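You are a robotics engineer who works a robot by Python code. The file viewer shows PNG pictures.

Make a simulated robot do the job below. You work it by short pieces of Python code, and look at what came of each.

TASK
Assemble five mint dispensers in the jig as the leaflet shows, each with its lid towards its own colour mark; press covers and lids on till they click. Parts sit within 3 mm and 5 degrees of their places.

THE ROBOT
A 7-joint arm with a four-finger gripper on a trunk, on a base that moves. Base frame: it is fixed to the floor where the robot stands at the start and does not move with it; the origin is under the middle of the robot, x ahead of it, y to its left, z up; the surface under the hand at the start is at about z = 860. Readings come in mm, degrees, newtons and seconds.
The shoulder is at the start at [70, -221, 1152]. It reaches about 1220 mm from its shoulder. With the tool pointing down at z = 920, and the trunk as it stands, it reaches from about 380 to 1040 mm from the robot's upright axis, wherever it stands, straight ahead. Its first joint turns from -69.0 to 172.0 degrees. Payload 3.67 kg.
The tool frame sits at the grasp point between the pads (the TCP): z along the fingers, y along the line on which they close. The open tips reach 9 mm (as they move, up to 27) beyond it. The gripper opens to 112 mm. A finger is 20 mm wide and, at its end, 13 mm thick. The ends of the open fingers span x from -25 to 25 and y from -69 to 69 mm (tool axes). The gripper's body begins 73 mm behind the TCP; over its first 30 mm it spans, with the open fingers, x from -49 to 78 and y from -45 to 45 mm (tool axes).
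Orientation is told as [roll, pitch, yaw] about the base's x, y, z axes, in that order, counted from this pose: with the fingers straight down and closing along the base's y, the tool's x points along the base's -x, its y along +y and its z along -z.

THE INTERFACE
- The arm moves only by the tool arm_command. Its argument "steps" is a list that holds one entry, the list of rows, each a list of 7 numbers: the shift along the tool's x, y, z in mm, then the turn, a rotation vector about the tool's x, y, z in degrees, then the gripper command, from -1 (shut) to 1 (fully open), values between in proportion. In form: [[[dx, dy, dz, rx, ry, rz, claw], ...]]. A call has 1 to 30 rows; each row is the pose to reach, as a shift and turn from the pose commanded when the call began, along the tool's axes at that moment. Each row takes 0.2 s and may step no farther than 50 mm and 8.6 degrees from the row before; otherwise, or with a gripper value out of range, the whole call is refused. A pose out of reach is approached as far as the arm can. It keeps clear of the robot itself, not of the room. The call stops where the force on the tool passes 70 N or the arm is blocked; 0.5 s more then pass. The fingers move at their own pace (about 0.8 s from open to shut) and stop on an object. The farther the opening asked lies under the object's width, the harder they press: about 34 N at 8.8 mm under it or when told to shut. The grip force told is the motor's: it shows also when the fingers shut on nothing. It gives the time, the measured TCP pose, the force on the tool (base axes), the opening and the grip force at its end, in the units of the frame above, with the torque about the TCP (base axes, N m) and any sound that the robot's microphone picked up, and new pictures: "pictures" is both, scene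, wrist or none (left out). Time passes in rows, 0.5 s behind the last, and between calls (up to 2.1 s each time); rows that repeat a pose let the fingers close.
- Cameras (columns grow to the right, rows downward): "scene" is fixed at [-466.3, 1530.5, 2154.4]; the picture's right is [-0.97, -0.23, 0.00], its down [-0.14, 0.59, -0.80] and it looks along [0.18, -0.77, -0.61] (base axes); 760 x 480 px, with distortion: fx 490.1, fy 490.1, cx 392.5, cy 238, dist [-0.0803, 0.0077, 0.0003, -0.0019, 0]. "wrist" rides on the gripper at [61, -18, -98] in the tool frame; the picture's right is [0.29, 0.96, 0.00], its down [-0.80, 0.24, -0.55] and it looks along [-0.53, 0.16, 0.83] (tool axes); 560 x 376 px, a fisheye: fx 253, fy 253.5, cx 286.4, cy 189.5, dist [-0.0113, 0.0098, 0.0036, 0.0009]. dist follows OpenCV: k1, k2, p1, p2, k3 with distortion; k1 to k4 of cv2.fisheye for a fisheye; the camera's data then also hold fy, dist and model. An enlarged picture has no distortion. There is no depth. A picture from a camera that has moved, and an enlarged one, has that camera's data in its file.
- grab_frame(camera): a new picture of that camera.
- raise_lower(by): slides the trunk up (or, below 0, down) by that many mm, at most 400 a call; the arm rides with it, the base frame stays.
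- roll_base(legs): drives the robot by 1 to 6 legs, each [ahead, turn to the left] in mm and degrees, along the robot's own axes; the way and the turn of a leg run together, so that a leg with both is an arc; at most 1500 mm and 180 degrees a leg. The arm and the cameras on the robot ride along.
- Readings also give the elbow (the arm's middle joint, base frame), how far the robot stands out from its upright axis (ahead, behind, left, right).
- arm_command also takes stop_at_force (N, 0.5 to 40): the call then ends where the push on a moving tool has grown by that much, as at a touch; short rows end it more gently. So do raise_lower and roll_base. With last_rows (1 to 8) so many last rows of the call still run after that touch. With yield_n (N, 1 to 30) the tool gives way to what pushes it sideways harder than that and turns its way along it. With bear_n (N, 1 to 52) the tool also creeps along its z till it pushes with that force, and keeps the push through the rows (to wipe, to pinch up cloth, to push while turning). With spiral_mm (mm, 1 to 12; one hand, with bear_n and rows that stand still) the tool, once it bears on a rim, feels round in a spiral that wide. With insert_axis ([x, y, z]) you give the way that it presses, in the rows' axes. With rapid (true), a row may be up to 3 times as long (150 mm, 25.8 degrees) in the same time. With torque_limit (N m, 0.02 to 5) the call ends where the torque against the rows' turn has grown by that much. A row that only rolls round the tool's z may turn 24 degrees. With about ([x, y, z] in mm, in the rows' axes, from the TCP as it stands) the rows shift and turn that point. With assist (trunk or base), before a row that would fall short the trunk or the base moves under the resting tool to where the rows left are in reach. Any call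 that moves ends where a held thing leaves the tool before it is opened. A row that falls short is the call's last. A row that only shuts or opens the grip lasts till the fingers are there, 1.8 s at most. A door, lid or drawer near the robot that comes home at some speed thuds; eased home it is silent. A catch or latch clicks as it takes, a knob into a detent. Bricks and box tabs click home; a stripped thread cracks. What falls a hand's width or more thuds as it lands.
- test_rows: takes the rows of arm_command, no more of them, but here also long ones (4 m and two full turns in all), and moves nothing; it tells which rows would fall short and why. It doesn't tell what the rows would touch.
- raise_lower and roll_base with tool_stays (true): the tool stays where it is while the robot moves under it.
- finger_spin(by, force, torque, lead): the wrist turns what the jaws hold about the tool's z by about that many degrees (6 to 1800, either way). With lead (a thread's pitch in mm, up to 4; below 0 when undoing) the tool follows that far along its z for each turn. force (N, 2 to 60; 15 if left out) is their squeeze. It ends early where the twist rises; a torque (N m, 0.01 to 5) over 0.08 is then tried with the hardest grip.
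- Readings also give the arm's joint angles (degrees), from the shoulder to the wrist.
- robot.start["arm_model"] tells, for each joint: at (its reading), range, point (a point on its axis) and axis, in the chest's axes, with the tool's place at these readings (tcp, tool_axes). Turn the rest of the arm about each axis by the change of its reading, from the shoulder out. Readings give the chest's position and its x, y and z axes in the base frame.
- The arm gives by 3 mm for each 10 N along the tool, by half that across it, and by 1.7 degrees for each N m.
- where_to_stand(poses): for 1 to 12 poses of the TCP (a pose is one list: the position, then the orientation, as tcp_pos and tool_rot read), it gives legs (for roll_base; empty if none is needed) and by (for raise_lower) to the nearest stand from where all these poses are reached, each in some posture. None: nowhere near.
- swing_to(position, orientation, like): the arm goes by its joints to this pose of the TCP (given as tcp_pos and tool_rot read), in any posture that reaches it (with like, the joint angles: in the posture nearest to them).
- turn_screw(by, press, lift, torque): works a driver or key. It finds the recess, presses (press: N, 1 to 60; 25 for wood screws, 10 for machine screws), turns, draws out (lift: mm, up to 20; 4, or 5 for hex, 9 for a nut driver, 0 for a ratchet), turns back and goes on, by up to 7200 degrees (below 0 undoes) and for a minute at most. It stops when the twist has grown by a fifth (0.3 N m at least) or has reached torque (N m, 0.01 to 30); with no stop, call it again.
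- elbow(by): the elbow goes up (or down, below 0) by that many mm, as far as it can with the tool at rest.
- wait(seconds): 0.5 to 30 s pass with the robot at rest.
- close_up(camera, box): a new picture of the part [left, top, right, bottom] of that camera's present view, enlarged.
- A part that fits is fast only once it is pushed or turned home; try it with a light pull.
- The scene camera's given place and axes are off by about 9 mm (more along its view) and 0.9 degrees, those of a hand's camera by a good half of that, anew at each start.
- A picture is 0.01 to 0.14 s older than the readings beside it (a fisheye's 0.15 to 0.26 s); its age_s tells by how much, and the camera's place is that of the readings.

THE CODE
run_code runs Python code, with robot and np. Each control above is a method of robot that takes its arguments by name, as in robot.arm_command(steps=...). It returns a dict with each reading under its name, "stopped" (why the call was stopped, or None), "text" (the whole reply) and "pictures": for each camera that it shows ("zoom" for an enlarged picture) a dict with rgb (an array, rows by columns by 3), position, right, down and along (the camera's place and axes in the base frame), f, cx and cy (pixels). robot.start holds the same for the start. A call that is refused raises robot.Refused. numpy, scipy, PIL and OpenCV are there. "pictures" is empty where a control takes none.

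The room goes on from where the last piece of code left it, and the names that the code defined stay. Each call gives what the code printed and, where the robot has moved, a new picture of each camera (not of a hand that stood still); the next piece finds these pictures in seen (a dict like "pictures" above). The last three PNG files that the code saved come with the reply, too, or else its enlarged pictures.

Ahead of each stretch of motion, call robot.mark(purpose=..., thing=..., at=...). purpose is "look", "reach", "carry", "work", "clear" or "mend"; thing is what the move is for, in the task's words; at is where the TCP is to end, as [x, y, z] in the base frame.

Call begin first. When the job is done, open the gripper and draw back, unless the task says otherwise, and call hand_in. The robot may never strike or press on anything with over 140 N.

Request:
begin()

```text
The code runs in /workdir/runs/start0.
clock: 0.0
tcp_pos: [634.1, 45.5, 1186.1]
tool_rot: [0.0, -0.1, -0.1]
force: [-0.1, -0.6, -0.3]
ft_torque: [0.01, 0.01, -0.01]
grip_width: 112.0
grasp_force: 0.1
joint angles: [163.0, -7.4, 24.5, 103.9, -0.6, -57.6, 25.8]
elbow: [252.2, -139.2, 1632.0]
trunk travel left (down, up): [-600.0, 240.0]
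robot x, y, heading: [2.0, -0.2, -0.2]
stands out: [701.0, 280.0, 300.0, 300.0]
chest position: [0.7, -0.7, 1151.6]
chest axes: [[1.0, 0.0, -0.0001], [0.0, 1.0, 0.0001], [0.0001, -0.0001, 1.0]]
at 0 s; pictures: scene, wrist
```

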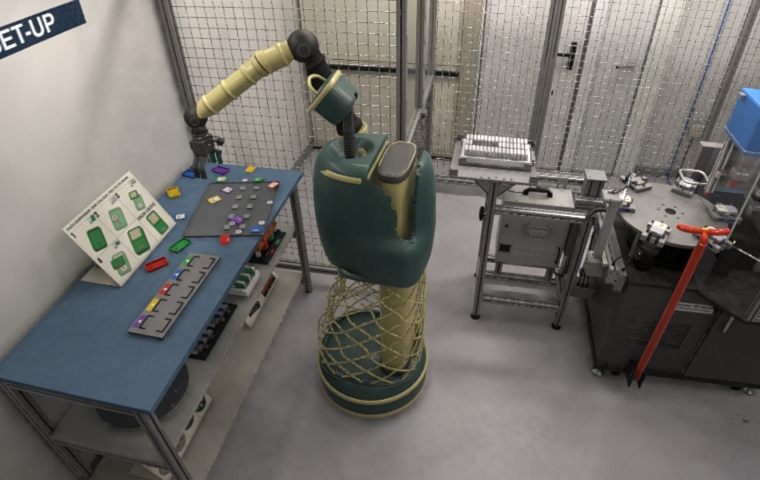

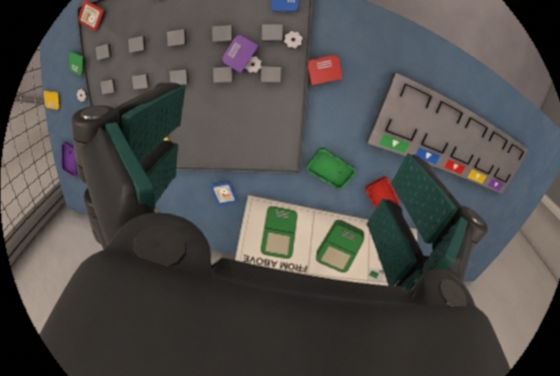

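```python
from PIL import Image
print(robot.start.keys())
print(robot.start['arm_model'])
def save(p,name,scale=1):
    im=Image.fromarray(p['rgb'])
    if scale!=1: im=im.resize((int(im.width*scale),int(im.height*scale)),Image.LANCZOS)
    im.save(name)
r=robot.close_up(camera='scene',box=[55,165,185,295]); print(r['text']); save(r['pictures']['zoom'],'leaf.png')
print({k:(v if k!='rgb' else v.shape) for k,v in r['pictures']['zoom'].items()})
r=robot.close_up(camera='scene',box=[155,150,305,260]); save(r['pictures']['zoom'],'parts.png')
r=robot.close_up(camera='scene',box=[115,230,245,345]); save(r['pictures']['zoom'],'jig.png')
print({k:(v if k!='rgb' else v.shape) for k,v in robot.start['pictures']['wrist'].items()})
```

```text
dict_keys(['stopped', 'text', 'clock', 'tcp_pos', 'tool_rot', 'force', 'ft_torque', 'grip_width', 'grasp_force', 'joint angles', 'elbow', 'trunk travel left (down, up)', 'robot x, y, heading', 'stands out', 'chest position', 'chest axes', 'pictures', 'arm_model'])
{'at': [163.04, -7.39, 24.48, 103.93, -0.6, -57.63, 25.82], 'range': [[-66.0, 170.0], [-23.0, 147.0], [-147.0, 147.0], [2.0, 144.0], [-164.0, 164.0], [-115.0, 115.0], [-172.0, 172.0]], 'point': [[69.8, -136.0, 0.1], [69.8, -221.3, 0.1], [114.9, -201.2, 148.1], [251.4, -139.4, 481.8], [386.0, -74.7, 430.5], [634.2, 45.3, 255.7], [634.2, 45.3, 200.7]], 'axis': [[0.0, -1.0, 0.0001], [0.9566, 0.0, -0.2915], [0.2891, 0.1287, 0.9486], [-0.4304, 0.9026, 0.0087], [0.7603, 0.3678, -0.5354], [0.4355, -0.9002, 0.0001], [0.0, -0.0002, -1.0]], 'slides': [False, False, False, False, False, False, False], 'tcp': [634.2, 45.3, 34.2], 'tool_axes': [[-1.0, 0.0, 0.0], [0.0, 1.0, -0.0002], [0.0, -0.0002, -1.0]]}
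3.54 times; it has an f, cx and cy of its own
{'position': array([-466.3, 1530.5, 2154.4]), 'right': array([-0.9727, -0.2322,  0.    ]), 'down': array([-0.1406,  0.589 , -0.7958]), 'along': array([ 0.1848, -0.7741, -0.6055]), 'f': 1737.1, 'cx': 1373.0, 'cy': 269.3, 'age_s': 0.114, 'rgb': (479, 760, 3)}
{'position': array([ 573.3,   26.4, 1283.1]), 'right': array([-2.882e-01,  9.576e-01,  2.000e-04]), 'down': array([0.7986, 0.2401, 0.5518]), 'along': array([ 0.5284,  0.1592, -0.8339]), 'f': 253.0, 'cx': 286.4, 'cy': 189.5, 'fy': 253.5, 'dist': array([-0.0113,  0.0098,  0.0036,  0.0009]), 'model': 'fisheye', 'age_s': 0.204, 'rgb': (376, 560, 3)}
at 0 s; pictures: leaf.png, parts.png, jig.png
```

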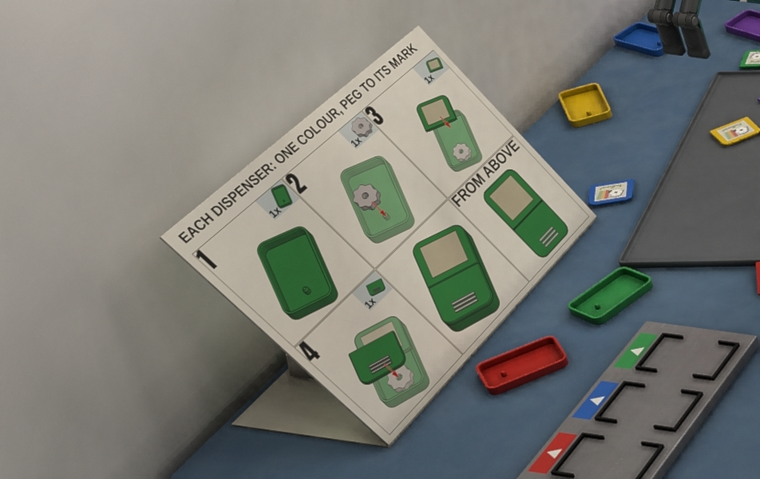

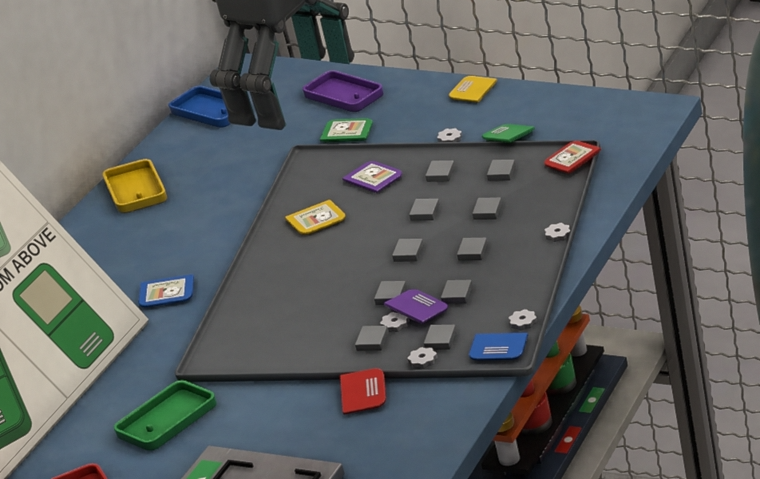

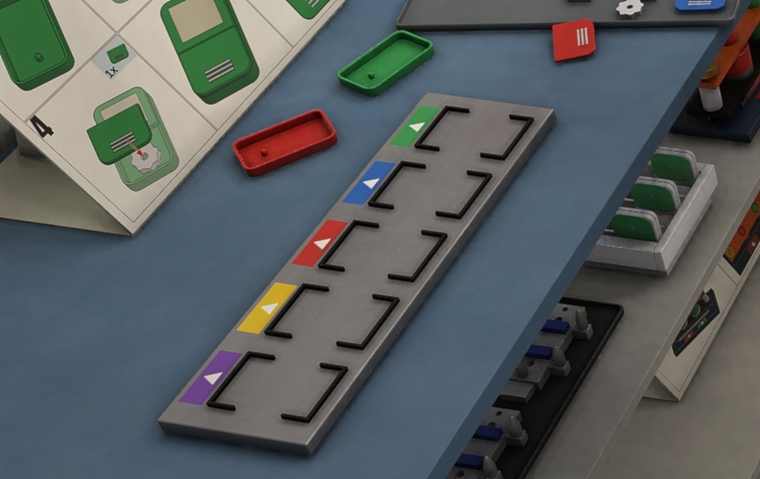

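```python
def zoom(cam,box,name,scale=1):
    r=robot.close_up(camera=cam,box=list(box)); p=r['pictures']['zoom']; save(p,name,scale); return p
p=zoom('scene',[60,200,150,290],'l1.png',2)
p=zoom('scene',[100,165,180,245],'l2.png',2)
p=zoom('wrist',[220,170,400,290],'l3.png',2)
```

```text
at 0 s; pictures: l1.png, l2.png, l3.png
```

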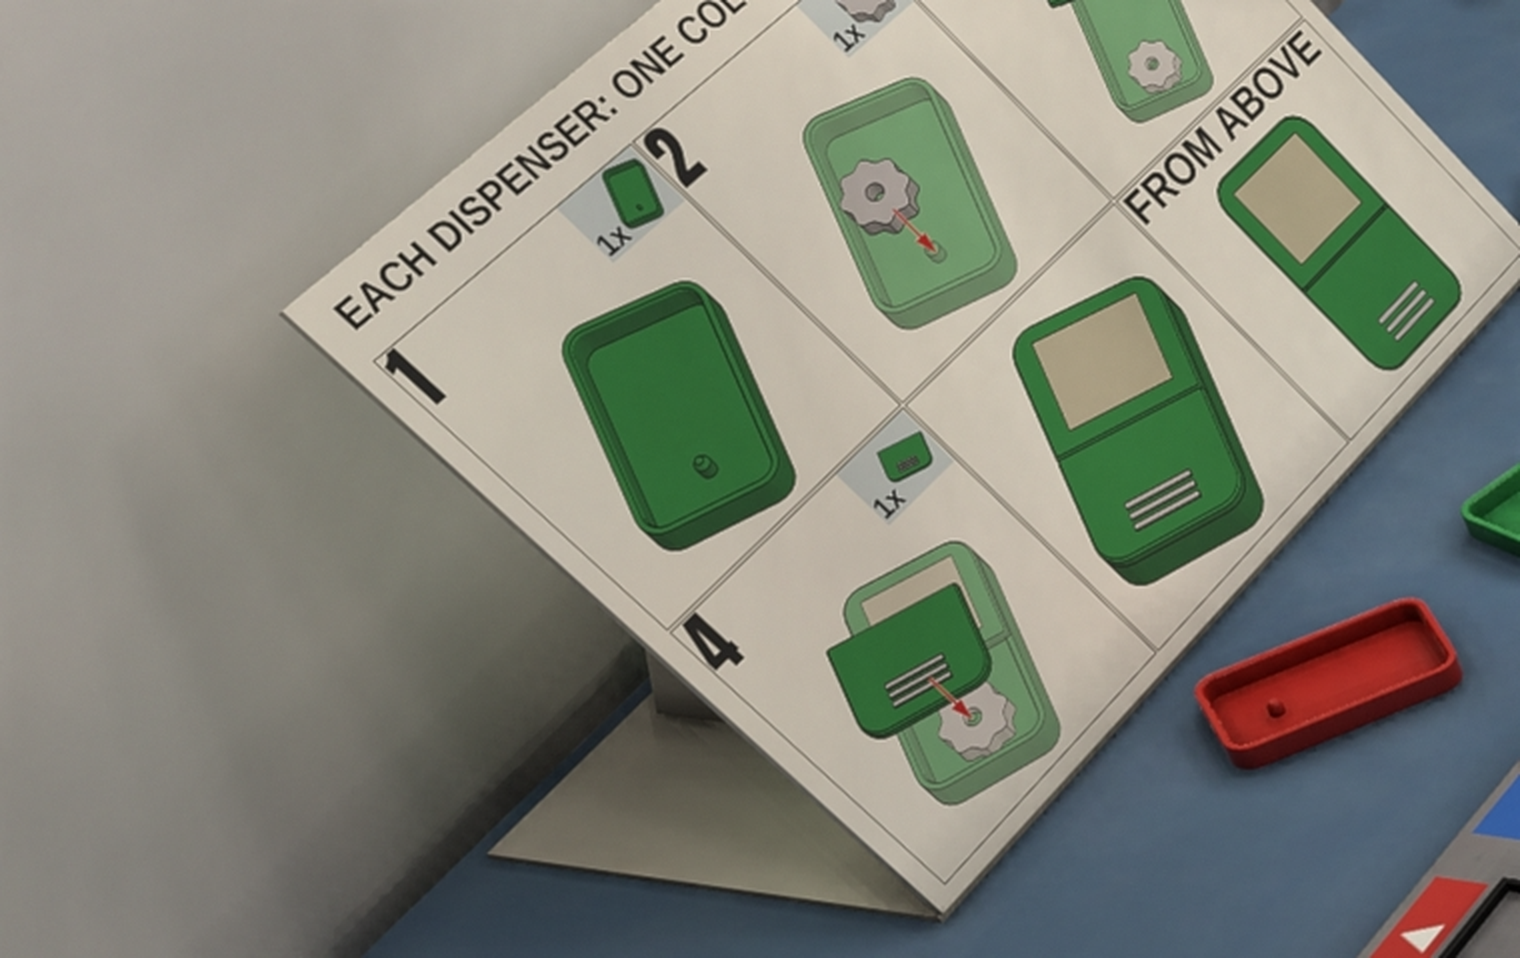

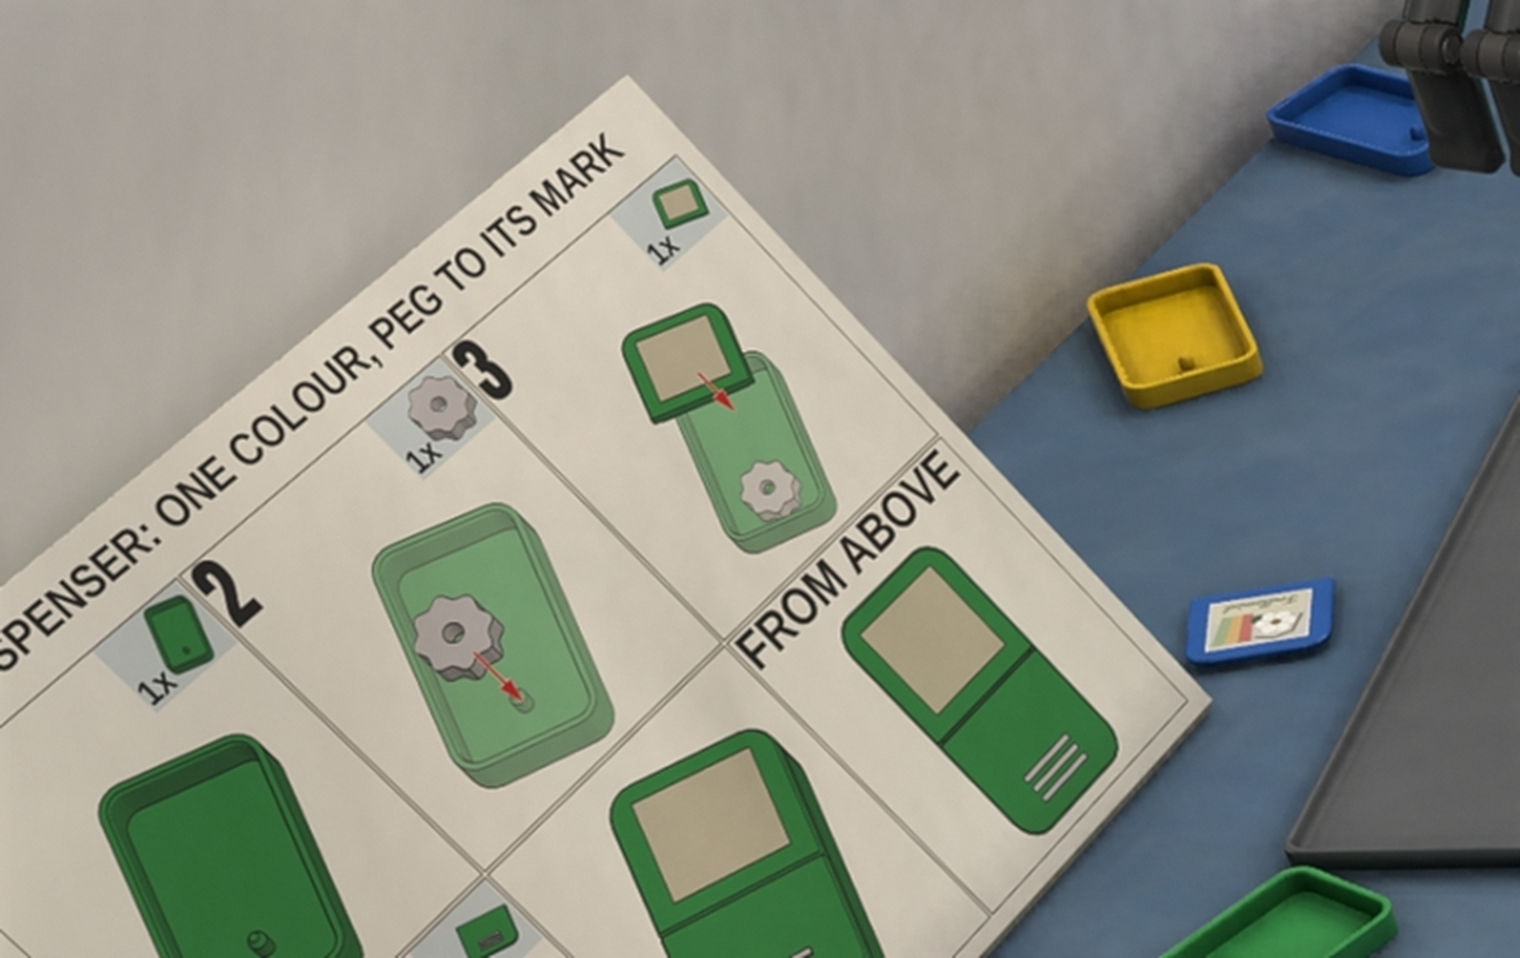

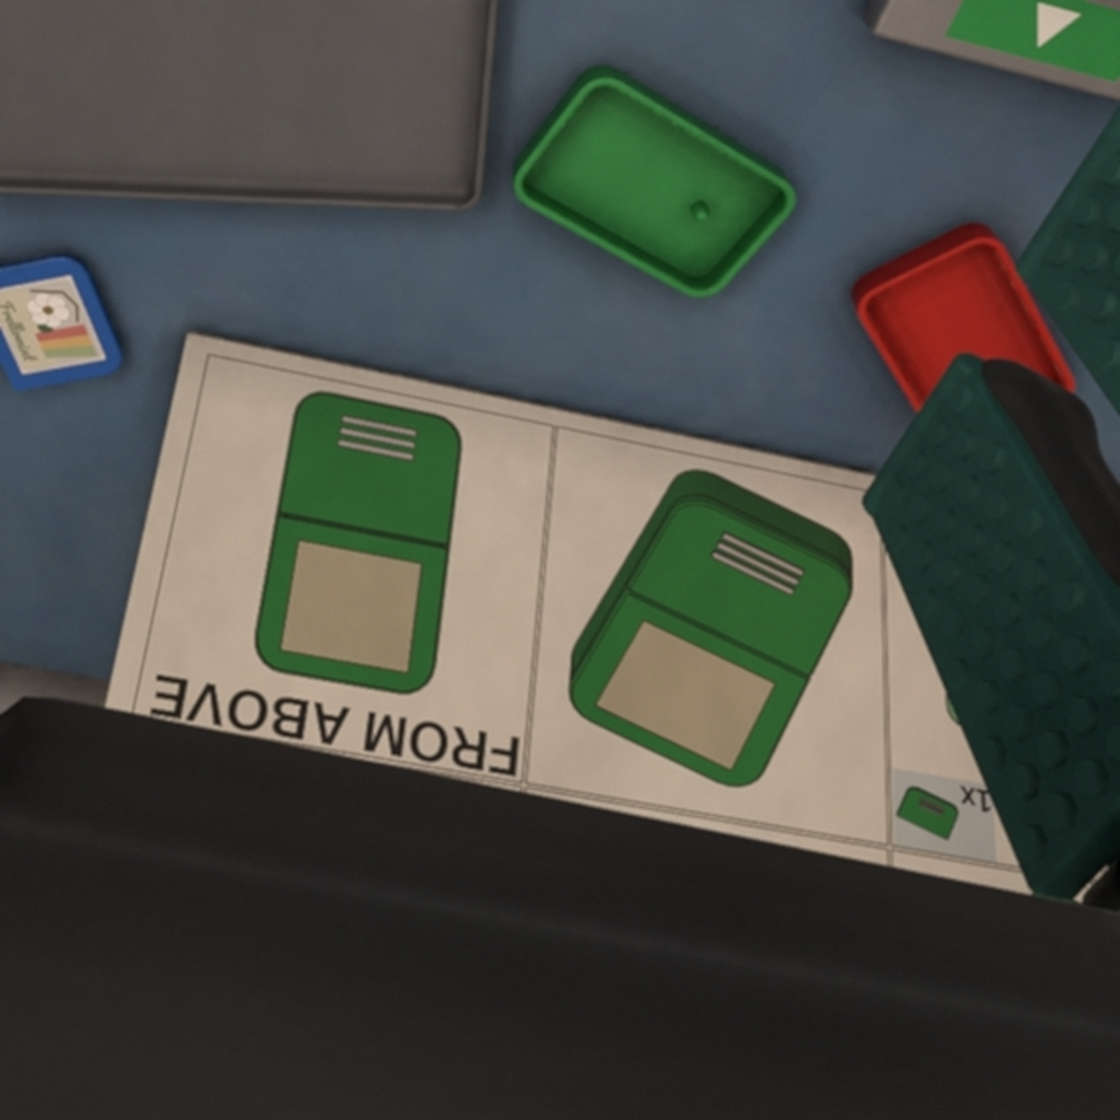

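```python
import cv2
from scipy.spatial.transform import Rotation as Rot
def meta(p): return {k:(np.round(v,4) if isinstance(v,np.ndarray) and k!='rgb' else (v.shape if k=='rgb' else v)) for k,v in p.items()}
print(meta(p))
def proj(p,P):
    P=np.asarray(P,float); d=P-np.asarray(p['position'])
    x=d@np.asarray(p['right']); y=d@np.asarray(p['down']); z=d@np.asarray(p['along'])
    f=p['f']; fy=p.get('fy',f)
    if p.get('model')=='fisheye':
        r=np.hypot(x,y); th=np.arctan2(r,z); k=p['dist']
        td=th*(1+k[0]*th**2+k[1]*th**4+k[2]*th**6+k[3]*th**8)
        s=td/np.maximum(r,1e-9)
        return np.stack([p['cx']+f*x*s,p['cy']+fy*y*s],-1)
    a=x/z;b=y/z
    if 'dist' in p and p['dist'] is not None:
        k1,k2,p1,p2,k3=p['dist']; r2=a*a+b*b; q=1+k1*r2+k2*r2**2+k3*r2**3
        a,b=a*q+2*p1*a*b+p2*(r2+2*a*a), b*q+p1*(r2+2*b*b)+2*p2*a*b
    return np.stack([p['cx']+f*a,p['cy']+fy*b],-1)
def ray(p,uv):
    u,v=uv; f=p['f']; fy=p.get('fy',f)
    a=(u-p['cx'])/f; b=(v-p['cy'])/fy
    if p.get('model')=='fisheye':
        td=np.hypot(a,b); th=td; k=p['dist']
        for i in range(20): th=td/(1+k[0]*th**2+k[1]*th**4+k[2]*th**6+k[3]*th**8)
        d=np.array([a/max(td,1e-9)*np.sin(th),b/max(td,1e-9)*np.sin(th),np.cos(th)])
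    elif 'dist' in p and p['dist'] is not None:
        q=cv2.undistortPoints(np.array([[[u,v]]],float),np.array([[f,0,p['cx']],[0,fy,p['cy']],[0,0,1]]),np.array(p['dist']))[0,0]
        d=np.array([q[0],q[1],1])
    else: d=np.array([a,b,1])
    d=d[0]*np.asarray(p['right'])+d[1]*np.asarray(p['down'])+d[2]*np.asarray(p['along'])
    return d/np.linalg.norm(d)
def hit(p,uv,z):
    d=ray(p,uv); o=np.asarray(p['position']); return o+d*(z-o[2])/d[2]
def ortho(ps,xr,yr,z,s):
    # picture: up = +x, left = +y
    if isinstance(ps,dict): ps=[ps]
    H=int(round((xr[1]-xr[0])*s)); W=int(round((yr[1]-yr[0])*s))
    X=xr[1]-(np.arange(H)+.5)/s; Y=yr[1]-(np.arange(W)+.5)/s
    P=np.stack([X[:,None]+0*Y[None],Y[None]+0*X[:,None],np.full((H,W),float(z))],-1)
    out=np.zeros((H,W,3),np.uint8)
    for p in ps:
        uv=proj(p,P).astype(np.float32)
        im=cv2.remap(p['rgb'],uv[...,0],uv[...,1],cv2.INTER_CUBIC)
        h,w=p['rgb'].shape[:2]
        m=(uv[...,0]>1)&(uv[...,0]<w-2)&(uv[...,1]>1)&(uv[...,1]<h-2)&((P-np.asarray(p['position']))@np.asarray(p['along'])>0)
        out[m]=im[m]
    return out
def grid(im,xr,yr,s,step=50,col=(255,255,0)):
    im=im.copy(); ov=im.copy()
    for x in np.arange(np.ceil(xr[0]/step)*step,xr[1],step):
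        v=int(round((xr[1]-x)*s-.5)); cv2.line(ov,(0,v),(im.shape[1],v),col,1)
    for y in np.arange(np.ceil(yr[0]/step)*step,yr[1],step):
        u=int(round((yr[1]-y)*s-.5)); cv2.line(ov,(u,0),(u,im.shape[0]),col,1)
    im=cv2.addWeighted(im,.75,ov,.25,0)
    for x in np.arange(np.ceil(xr[0]/step)*step,xr[1],step):
        v=int(round((xr[1]-x)*s)); cv2.putText(im,'%d'%x,(2,v-2),0,.4,col,1,cv2.LINE_AA)
    for y in np.arange(np.ceil(yr[0]/step)*step,yr[1],step):
        u=int(round((yr[1]-y)*s)); cv2.putText(im,'%d'%y,(u+2,12),0,.4,col,1,cv2.LINE_AA)
    return im
def Z(cam,box): return robot.close_up(camera=cam,box=[int(b) for b in box])['pictures']['zoom']
S0=[]
for bx in [[150,150,276,230],[200,150,326,230],[150,200,276,280],[110,240,236,320],[110,280,236,360]]:
    S0.append(Z('scene',bx))
W0=[]
for t in [0,80,160]:
  for l in range(0,460,85):
    W0.append(Z('wrist',[l,t,min(l+120,560),t+120]))
print(meta(W0[0]),meta(S0[0]))
xr=(300,950);yr=(-500,750)
Image.fromarray(grid(ortho(S0,xr,yr,860,1.5),xr,yr,1.5)).save('os.png')
Image.fromarray(grid(ortho([robot.start['pictures']['wrist']]+W0,xr,yr,860,1.5),xr,yr,1.5)).save('ow.png')
```

```text
{'position': array([ 573.3,   26.4, 1283.1]), 'right': array([-2.882e-01,  9.576e-01,  2.000e-04]), 'down': array([0.7986, 0.2401, 0.5518]), 'along': array([ 0.5284,  0.1592, -0.8339]), 'f': 701.7, 'cx': 199.8, 'cy': 149.8, 'age_s': 0.204, 'rgb': (560, 560, 3)}
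{'position': array([ 573.3,   26.4, 1283.1]), 'right': array([-2.882e-01,  9.576e-01,  2.000e-04]), 'down': array([0.7986, 0.2401, 0.5518]), 'along': array([ 0.5284,  0.1592, -0.8339]), 'f': 309.2, 'cx': 662.9, 'cy': 662.9, 'age_s': 0.204, 'rgb': (560, 560, 3)} {'position': array([-466.3, 1530.5, 2154.4]), 'right': array([-0.9727, -0.2322,  0.    ]), 'down': array([-0.1406,  0.589 , -0.7958]), 'along': array([ 0.1848, -0.7741, -0.6055]), 'f': 2854.2, 'cx': 1440.4, 'cy': 524.6, 'age_s': 0.114, 'rgb': (479, 760, 3)}
at 0 s; pictures: os.png, ow.png
```

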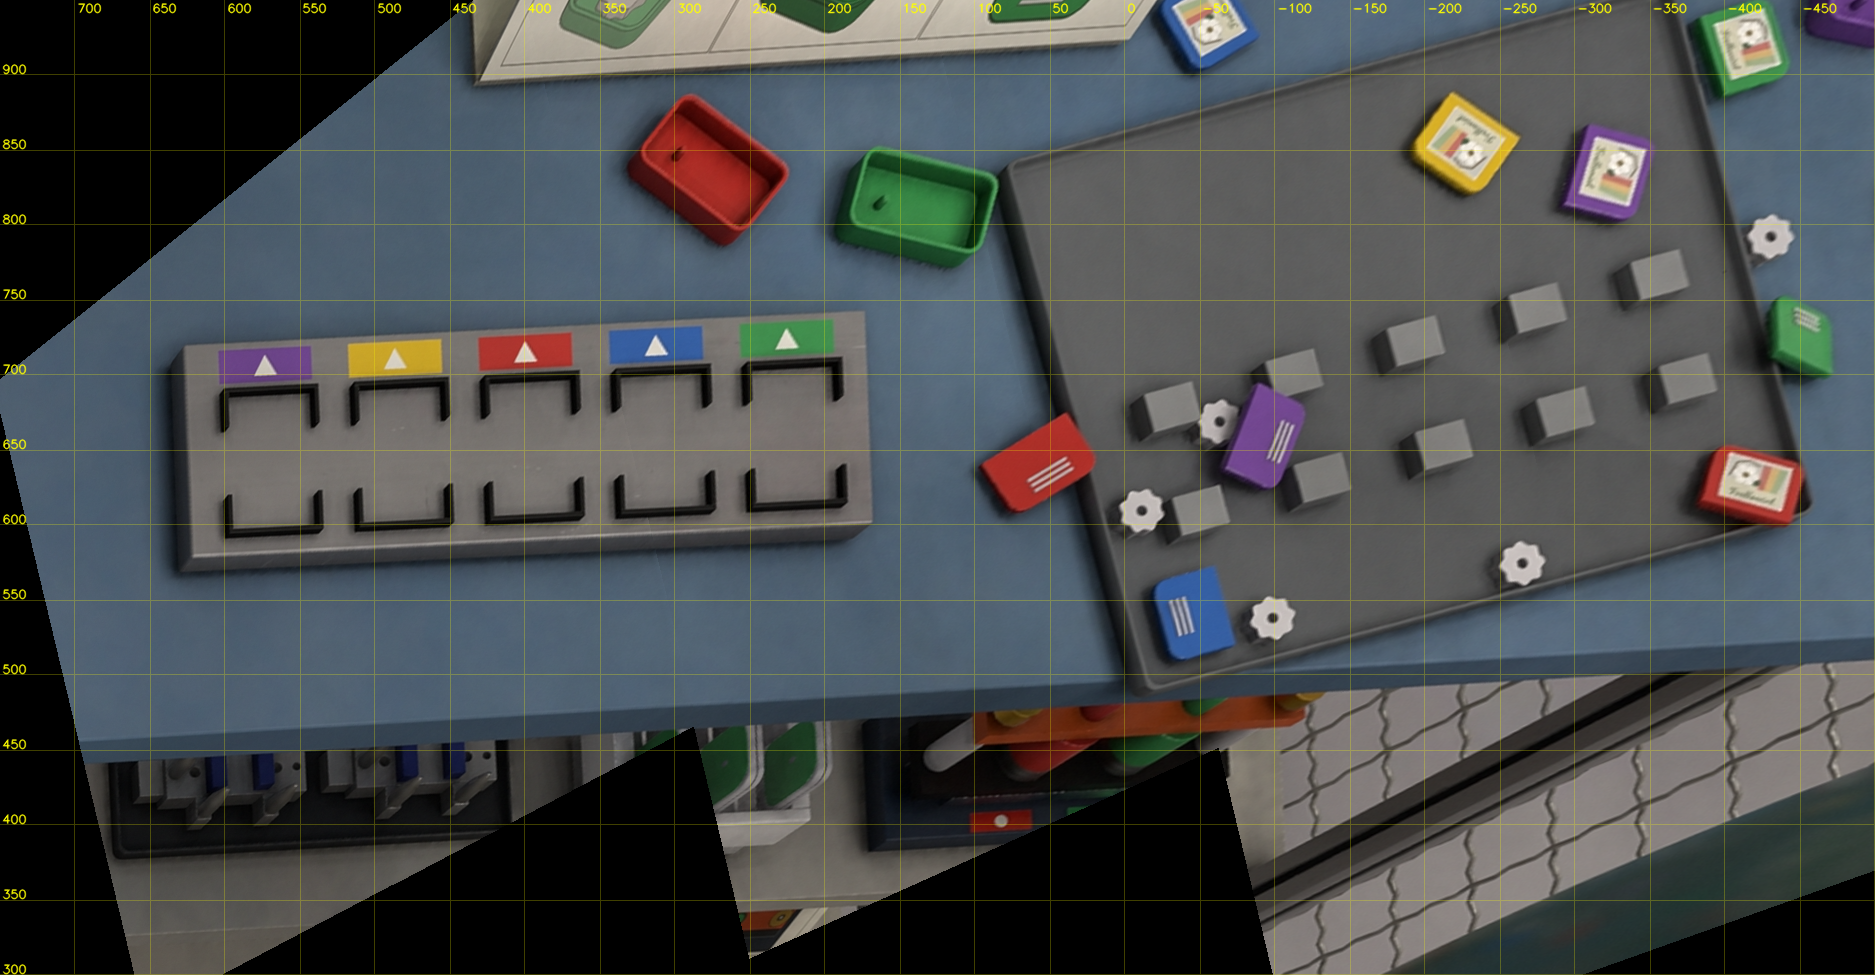

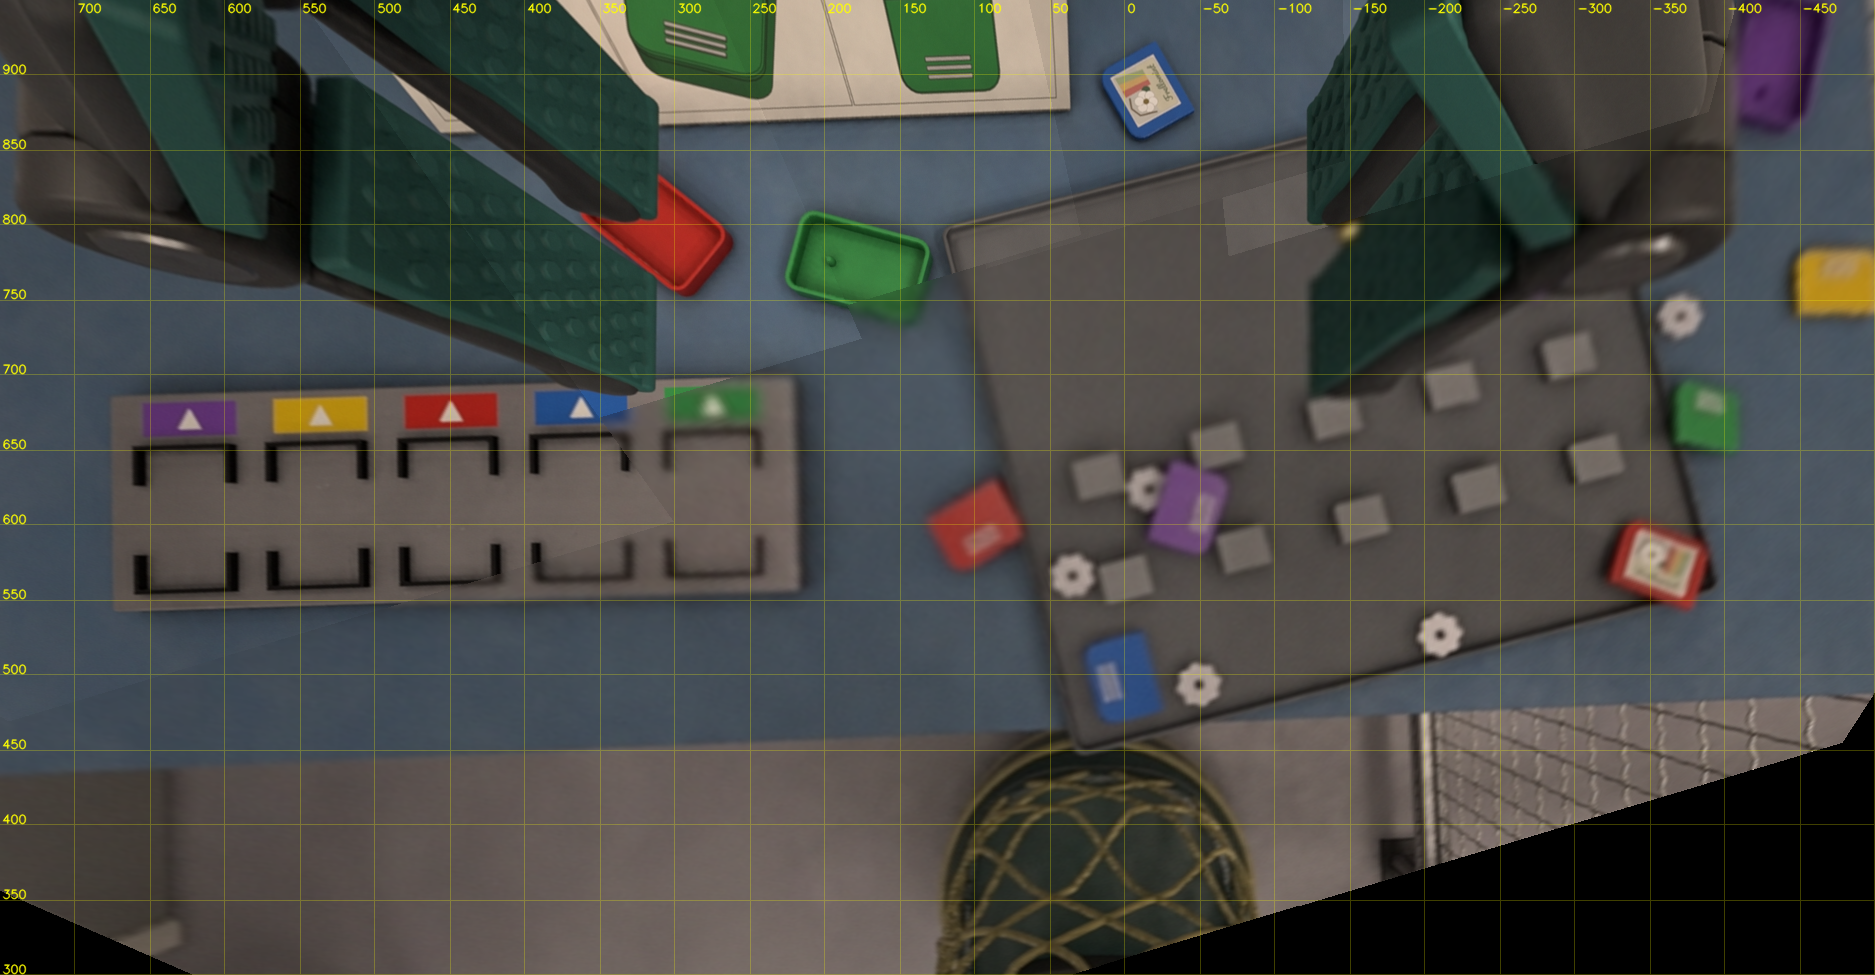

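```python
SC=robot.start['pictures']['scene']; WR0=robot.start['pictures']['wrist']
print(meta(SC))
def zoom_at(cam,base,P,hp):
    u,v=proj(base,P); h,w=base['rgb'].shape[:2]
    hx=hp*(w/h if cam=='scene' else 1)
    l,t,r,b=max(0,u-hx),max(0,v-hp),min(w,u+hx),min(h,v+hp)
    return robot.close_up(camera=cam,box=[float(l),float(t),float(r),float(b)])['pictures']['zoom']
ims=[]
for P in [(640,20,860),(720,-400,860),(900,-250,860)]:
    p=zoom_at('scene',SC,P,30); print(meta(p)); save(p,'s%d.png'%len(ims),2); ims.append(p)
```

```text
{'position': array([-466.3, 1530.5, 2154.4]), 'right': array([-0.9727, -0.2322,  0.    ]), 'down': array([-0.1406,  0.589 , -0.7958]), 'along': array([ 0.1848, -0.7741, -0.6055]), 'f': 490.1, 'cx': 392.5, 'cy': 238.0, 'fy': 490.1, 'dist': array([-0.0803,  0.0077,  0.0003, -0.0019,  0.    ]), 'model': 'radial', 'age_s': 0.114, 'rgb': (480, 760, 3)}
{'position': array([-466.3, 1530.5, 2154.4]), 'right': array([-0.9727, -0.2322,  0.    ]), 'down': array([-0.1406,  0.589 , -0.7958]), 'along': array([ 0.1848, -0.7741, -0.6055]), 'f': 3827.3, 'cx': 1669.7, 'cy': 266.5, 'age_s': 0.114, 'rgb': (479, 760, 3)}
{'position': array([-466.3, 1530.5, 2154.4]), 'right': array([-0.9727, -0.2322,  0.    ]), 'down': array([-0.1406,  0.589 , -0.7958]), 'along': array([ 0.1848, -0.7741, -0.6055]), 'f': 3837.8, 'cx': 1467.5, 'cy': 662.0, 'age_s': 0.114, 'rgb': (479, 760, 3)}
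{'position': array([-466.3, 1530.5, 2154.4]), 'right': array([-0.9727, -0.2322,  0.    ]), 'down': array([-0.1406,  0.589 , -0.7958]), 'along': array([ 0.1848, -0.7741, -0.6055]), 'f': 3785.6, 'cx': 1818.9, 'cy': 571.8, 'age_s': 0.114, 'rgb': (479, 760, 3)}
at 0 s; pictures: s0.png, s1.png, s2.png
```

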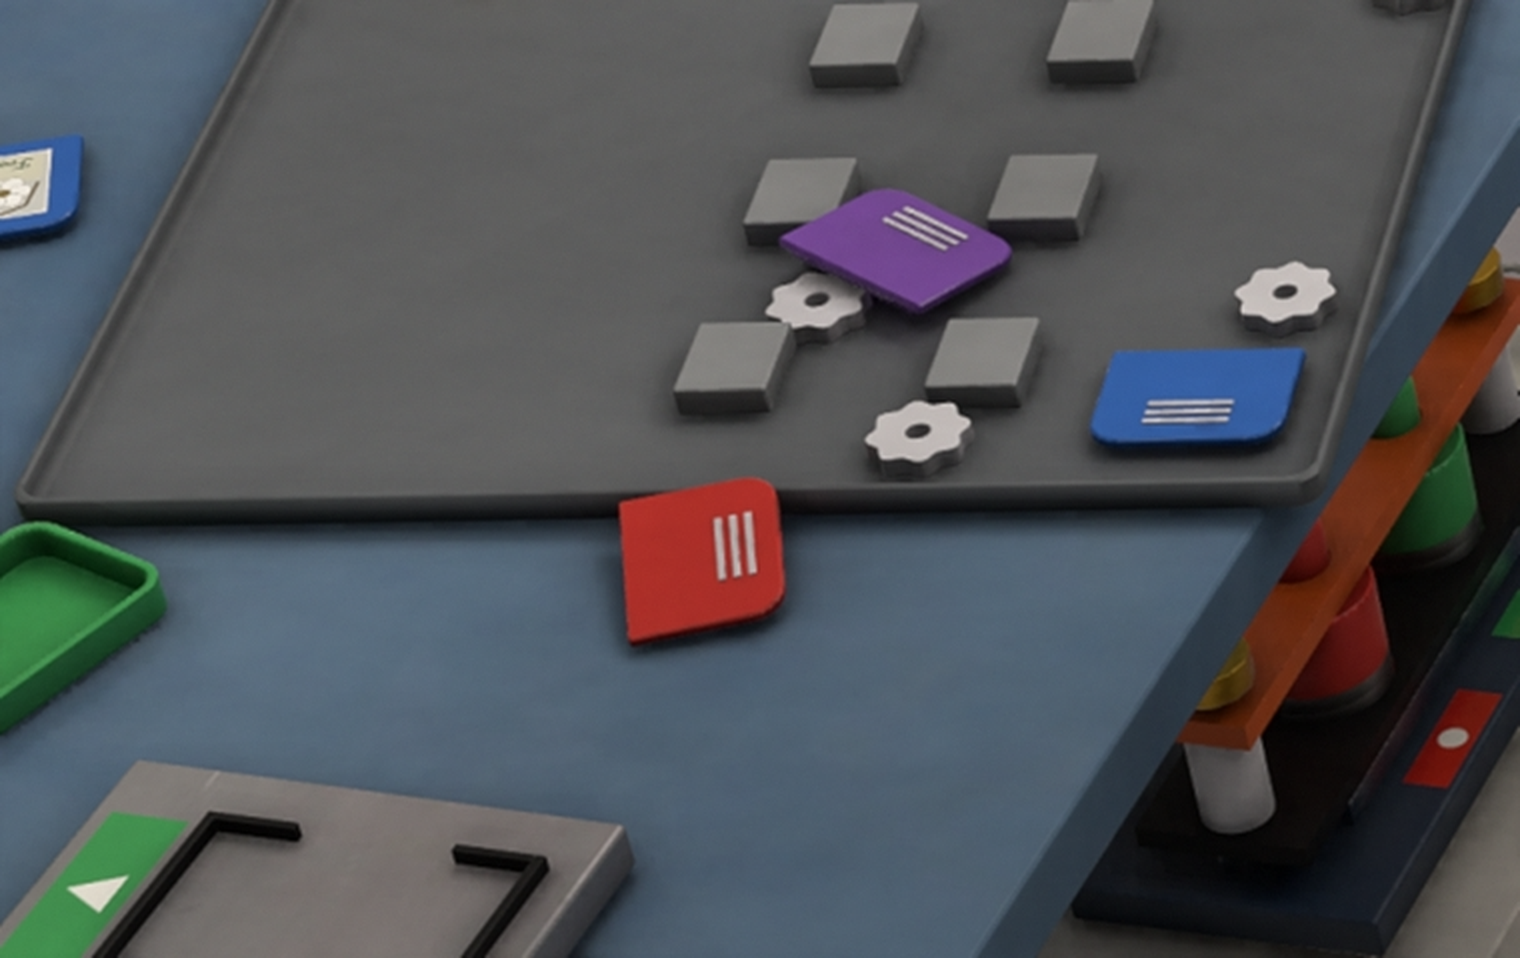

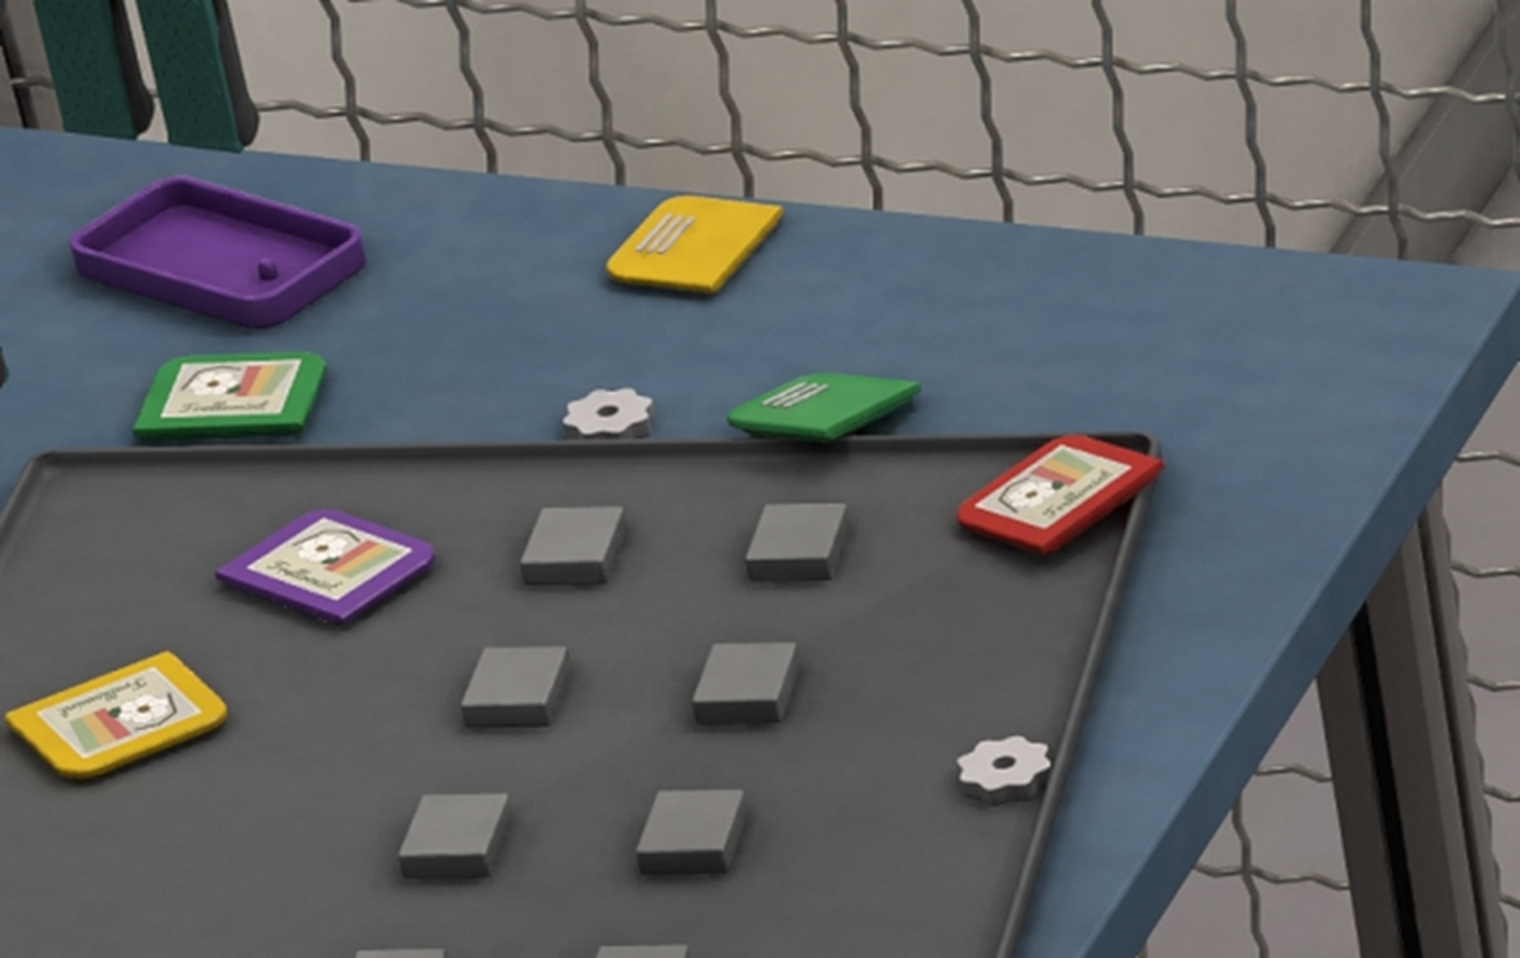

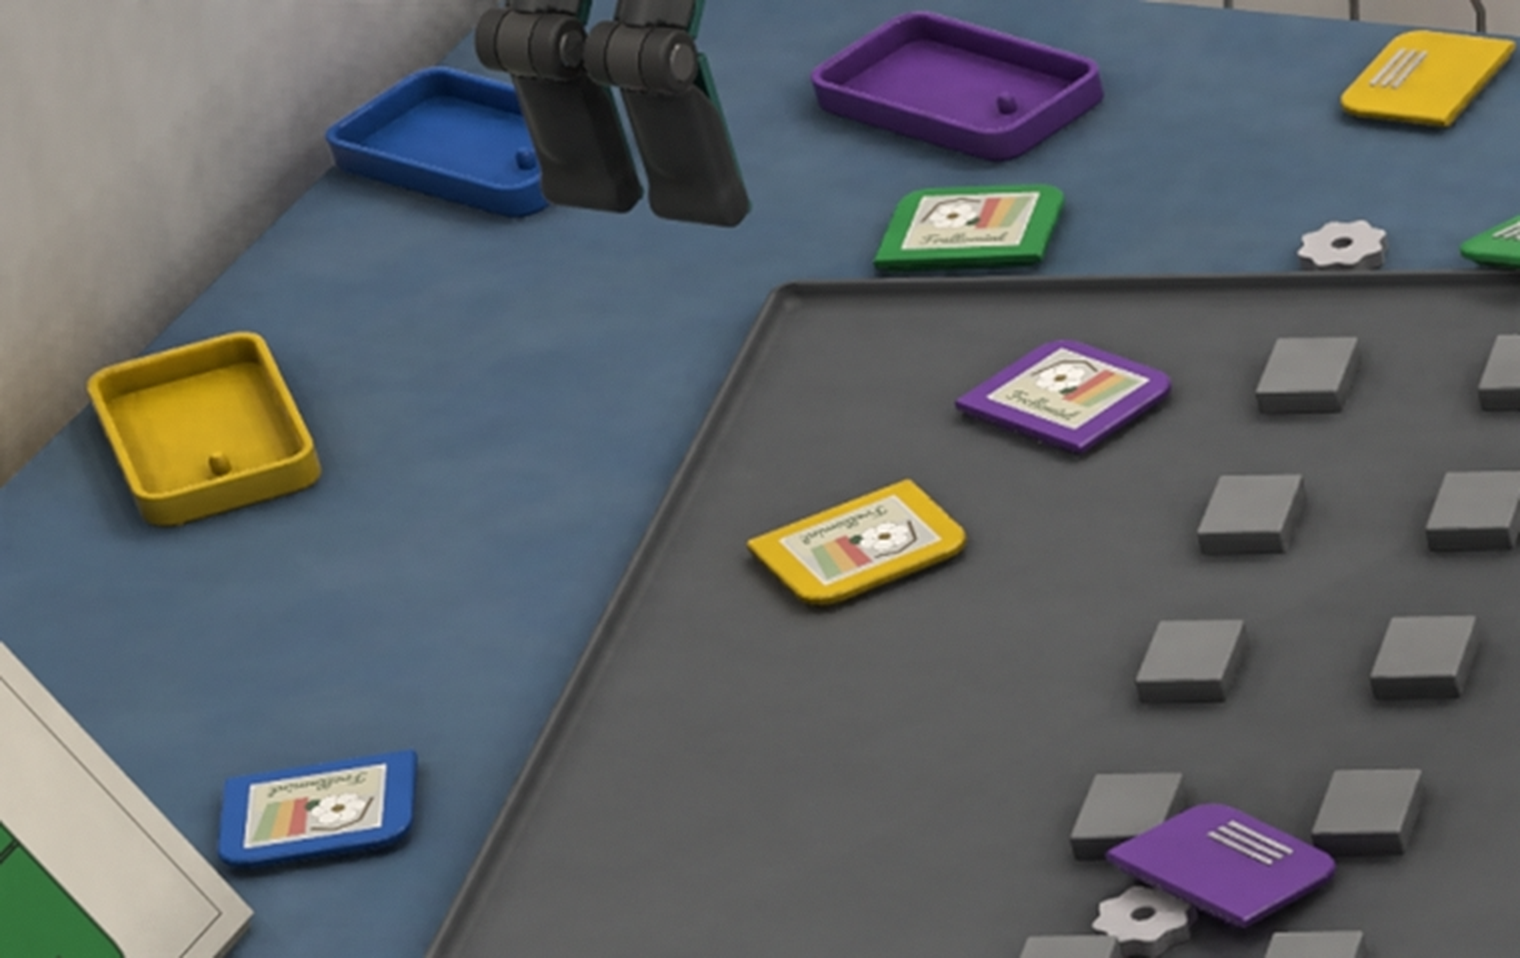

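```python
p=zoom_at('wrist',WR0,(775,180,865),32); print(meta(p)); save(p,'w0.png',2); g0=p
p=zoom_at('wrist',WR0,(615,300,875),45); print(meta(p)); save(p,'w1.png',2)
p=zoom_at('wrist',WR0,(580,0,870),55); print(meta(p)); save(p,'w2.png',2)
```

```text
{'position': array([ 573.3,   26.4, 1283.1]), 'right': array([-2.882e-01,  9.576e-01,  2.000e-04]), 'down': array([0.7986, 0.2401, 0.5518]), 'along': array([ 0.5284,  0.1592, -0.8339]), 'f': 2089.1, 'cx': -118.0, 'cy': 428.6, 'age_s': 0.204, 'rgb': (560, 560, 3)}
{'position': array([ 573.3,   26.4, 1283.1]), 'right': array([-2.882e-01,  9.576e-01,  2.000e-04]), 'down': array([0.7986, 0.2401, 0.5518]), 'along': array([ 0.5284,  0.1592, -0.8339]), 'f': 968.9, 'cx': -366.2, 'cy': 618.2, 'age_s': 0.204, 'rgb': (560, 560, 3)}
{'position': array([ 573.3,   26.4, 1283.1]), 'right': array([-2.882e-01,  9.576e-01,  2.000e-04]), 'down': array([0.7986, 0.2401, 0.5518]), 'along': array([ 0.5284,  0.1592, -0.8339]), 'f': 967.1, 'cx': 369.2, 'cy': 933.6, 'age_s': 0.204, 'rgb': (560, 560, 3)}
at 0 s; pictures: w0.png, w1.png, w2.png
```

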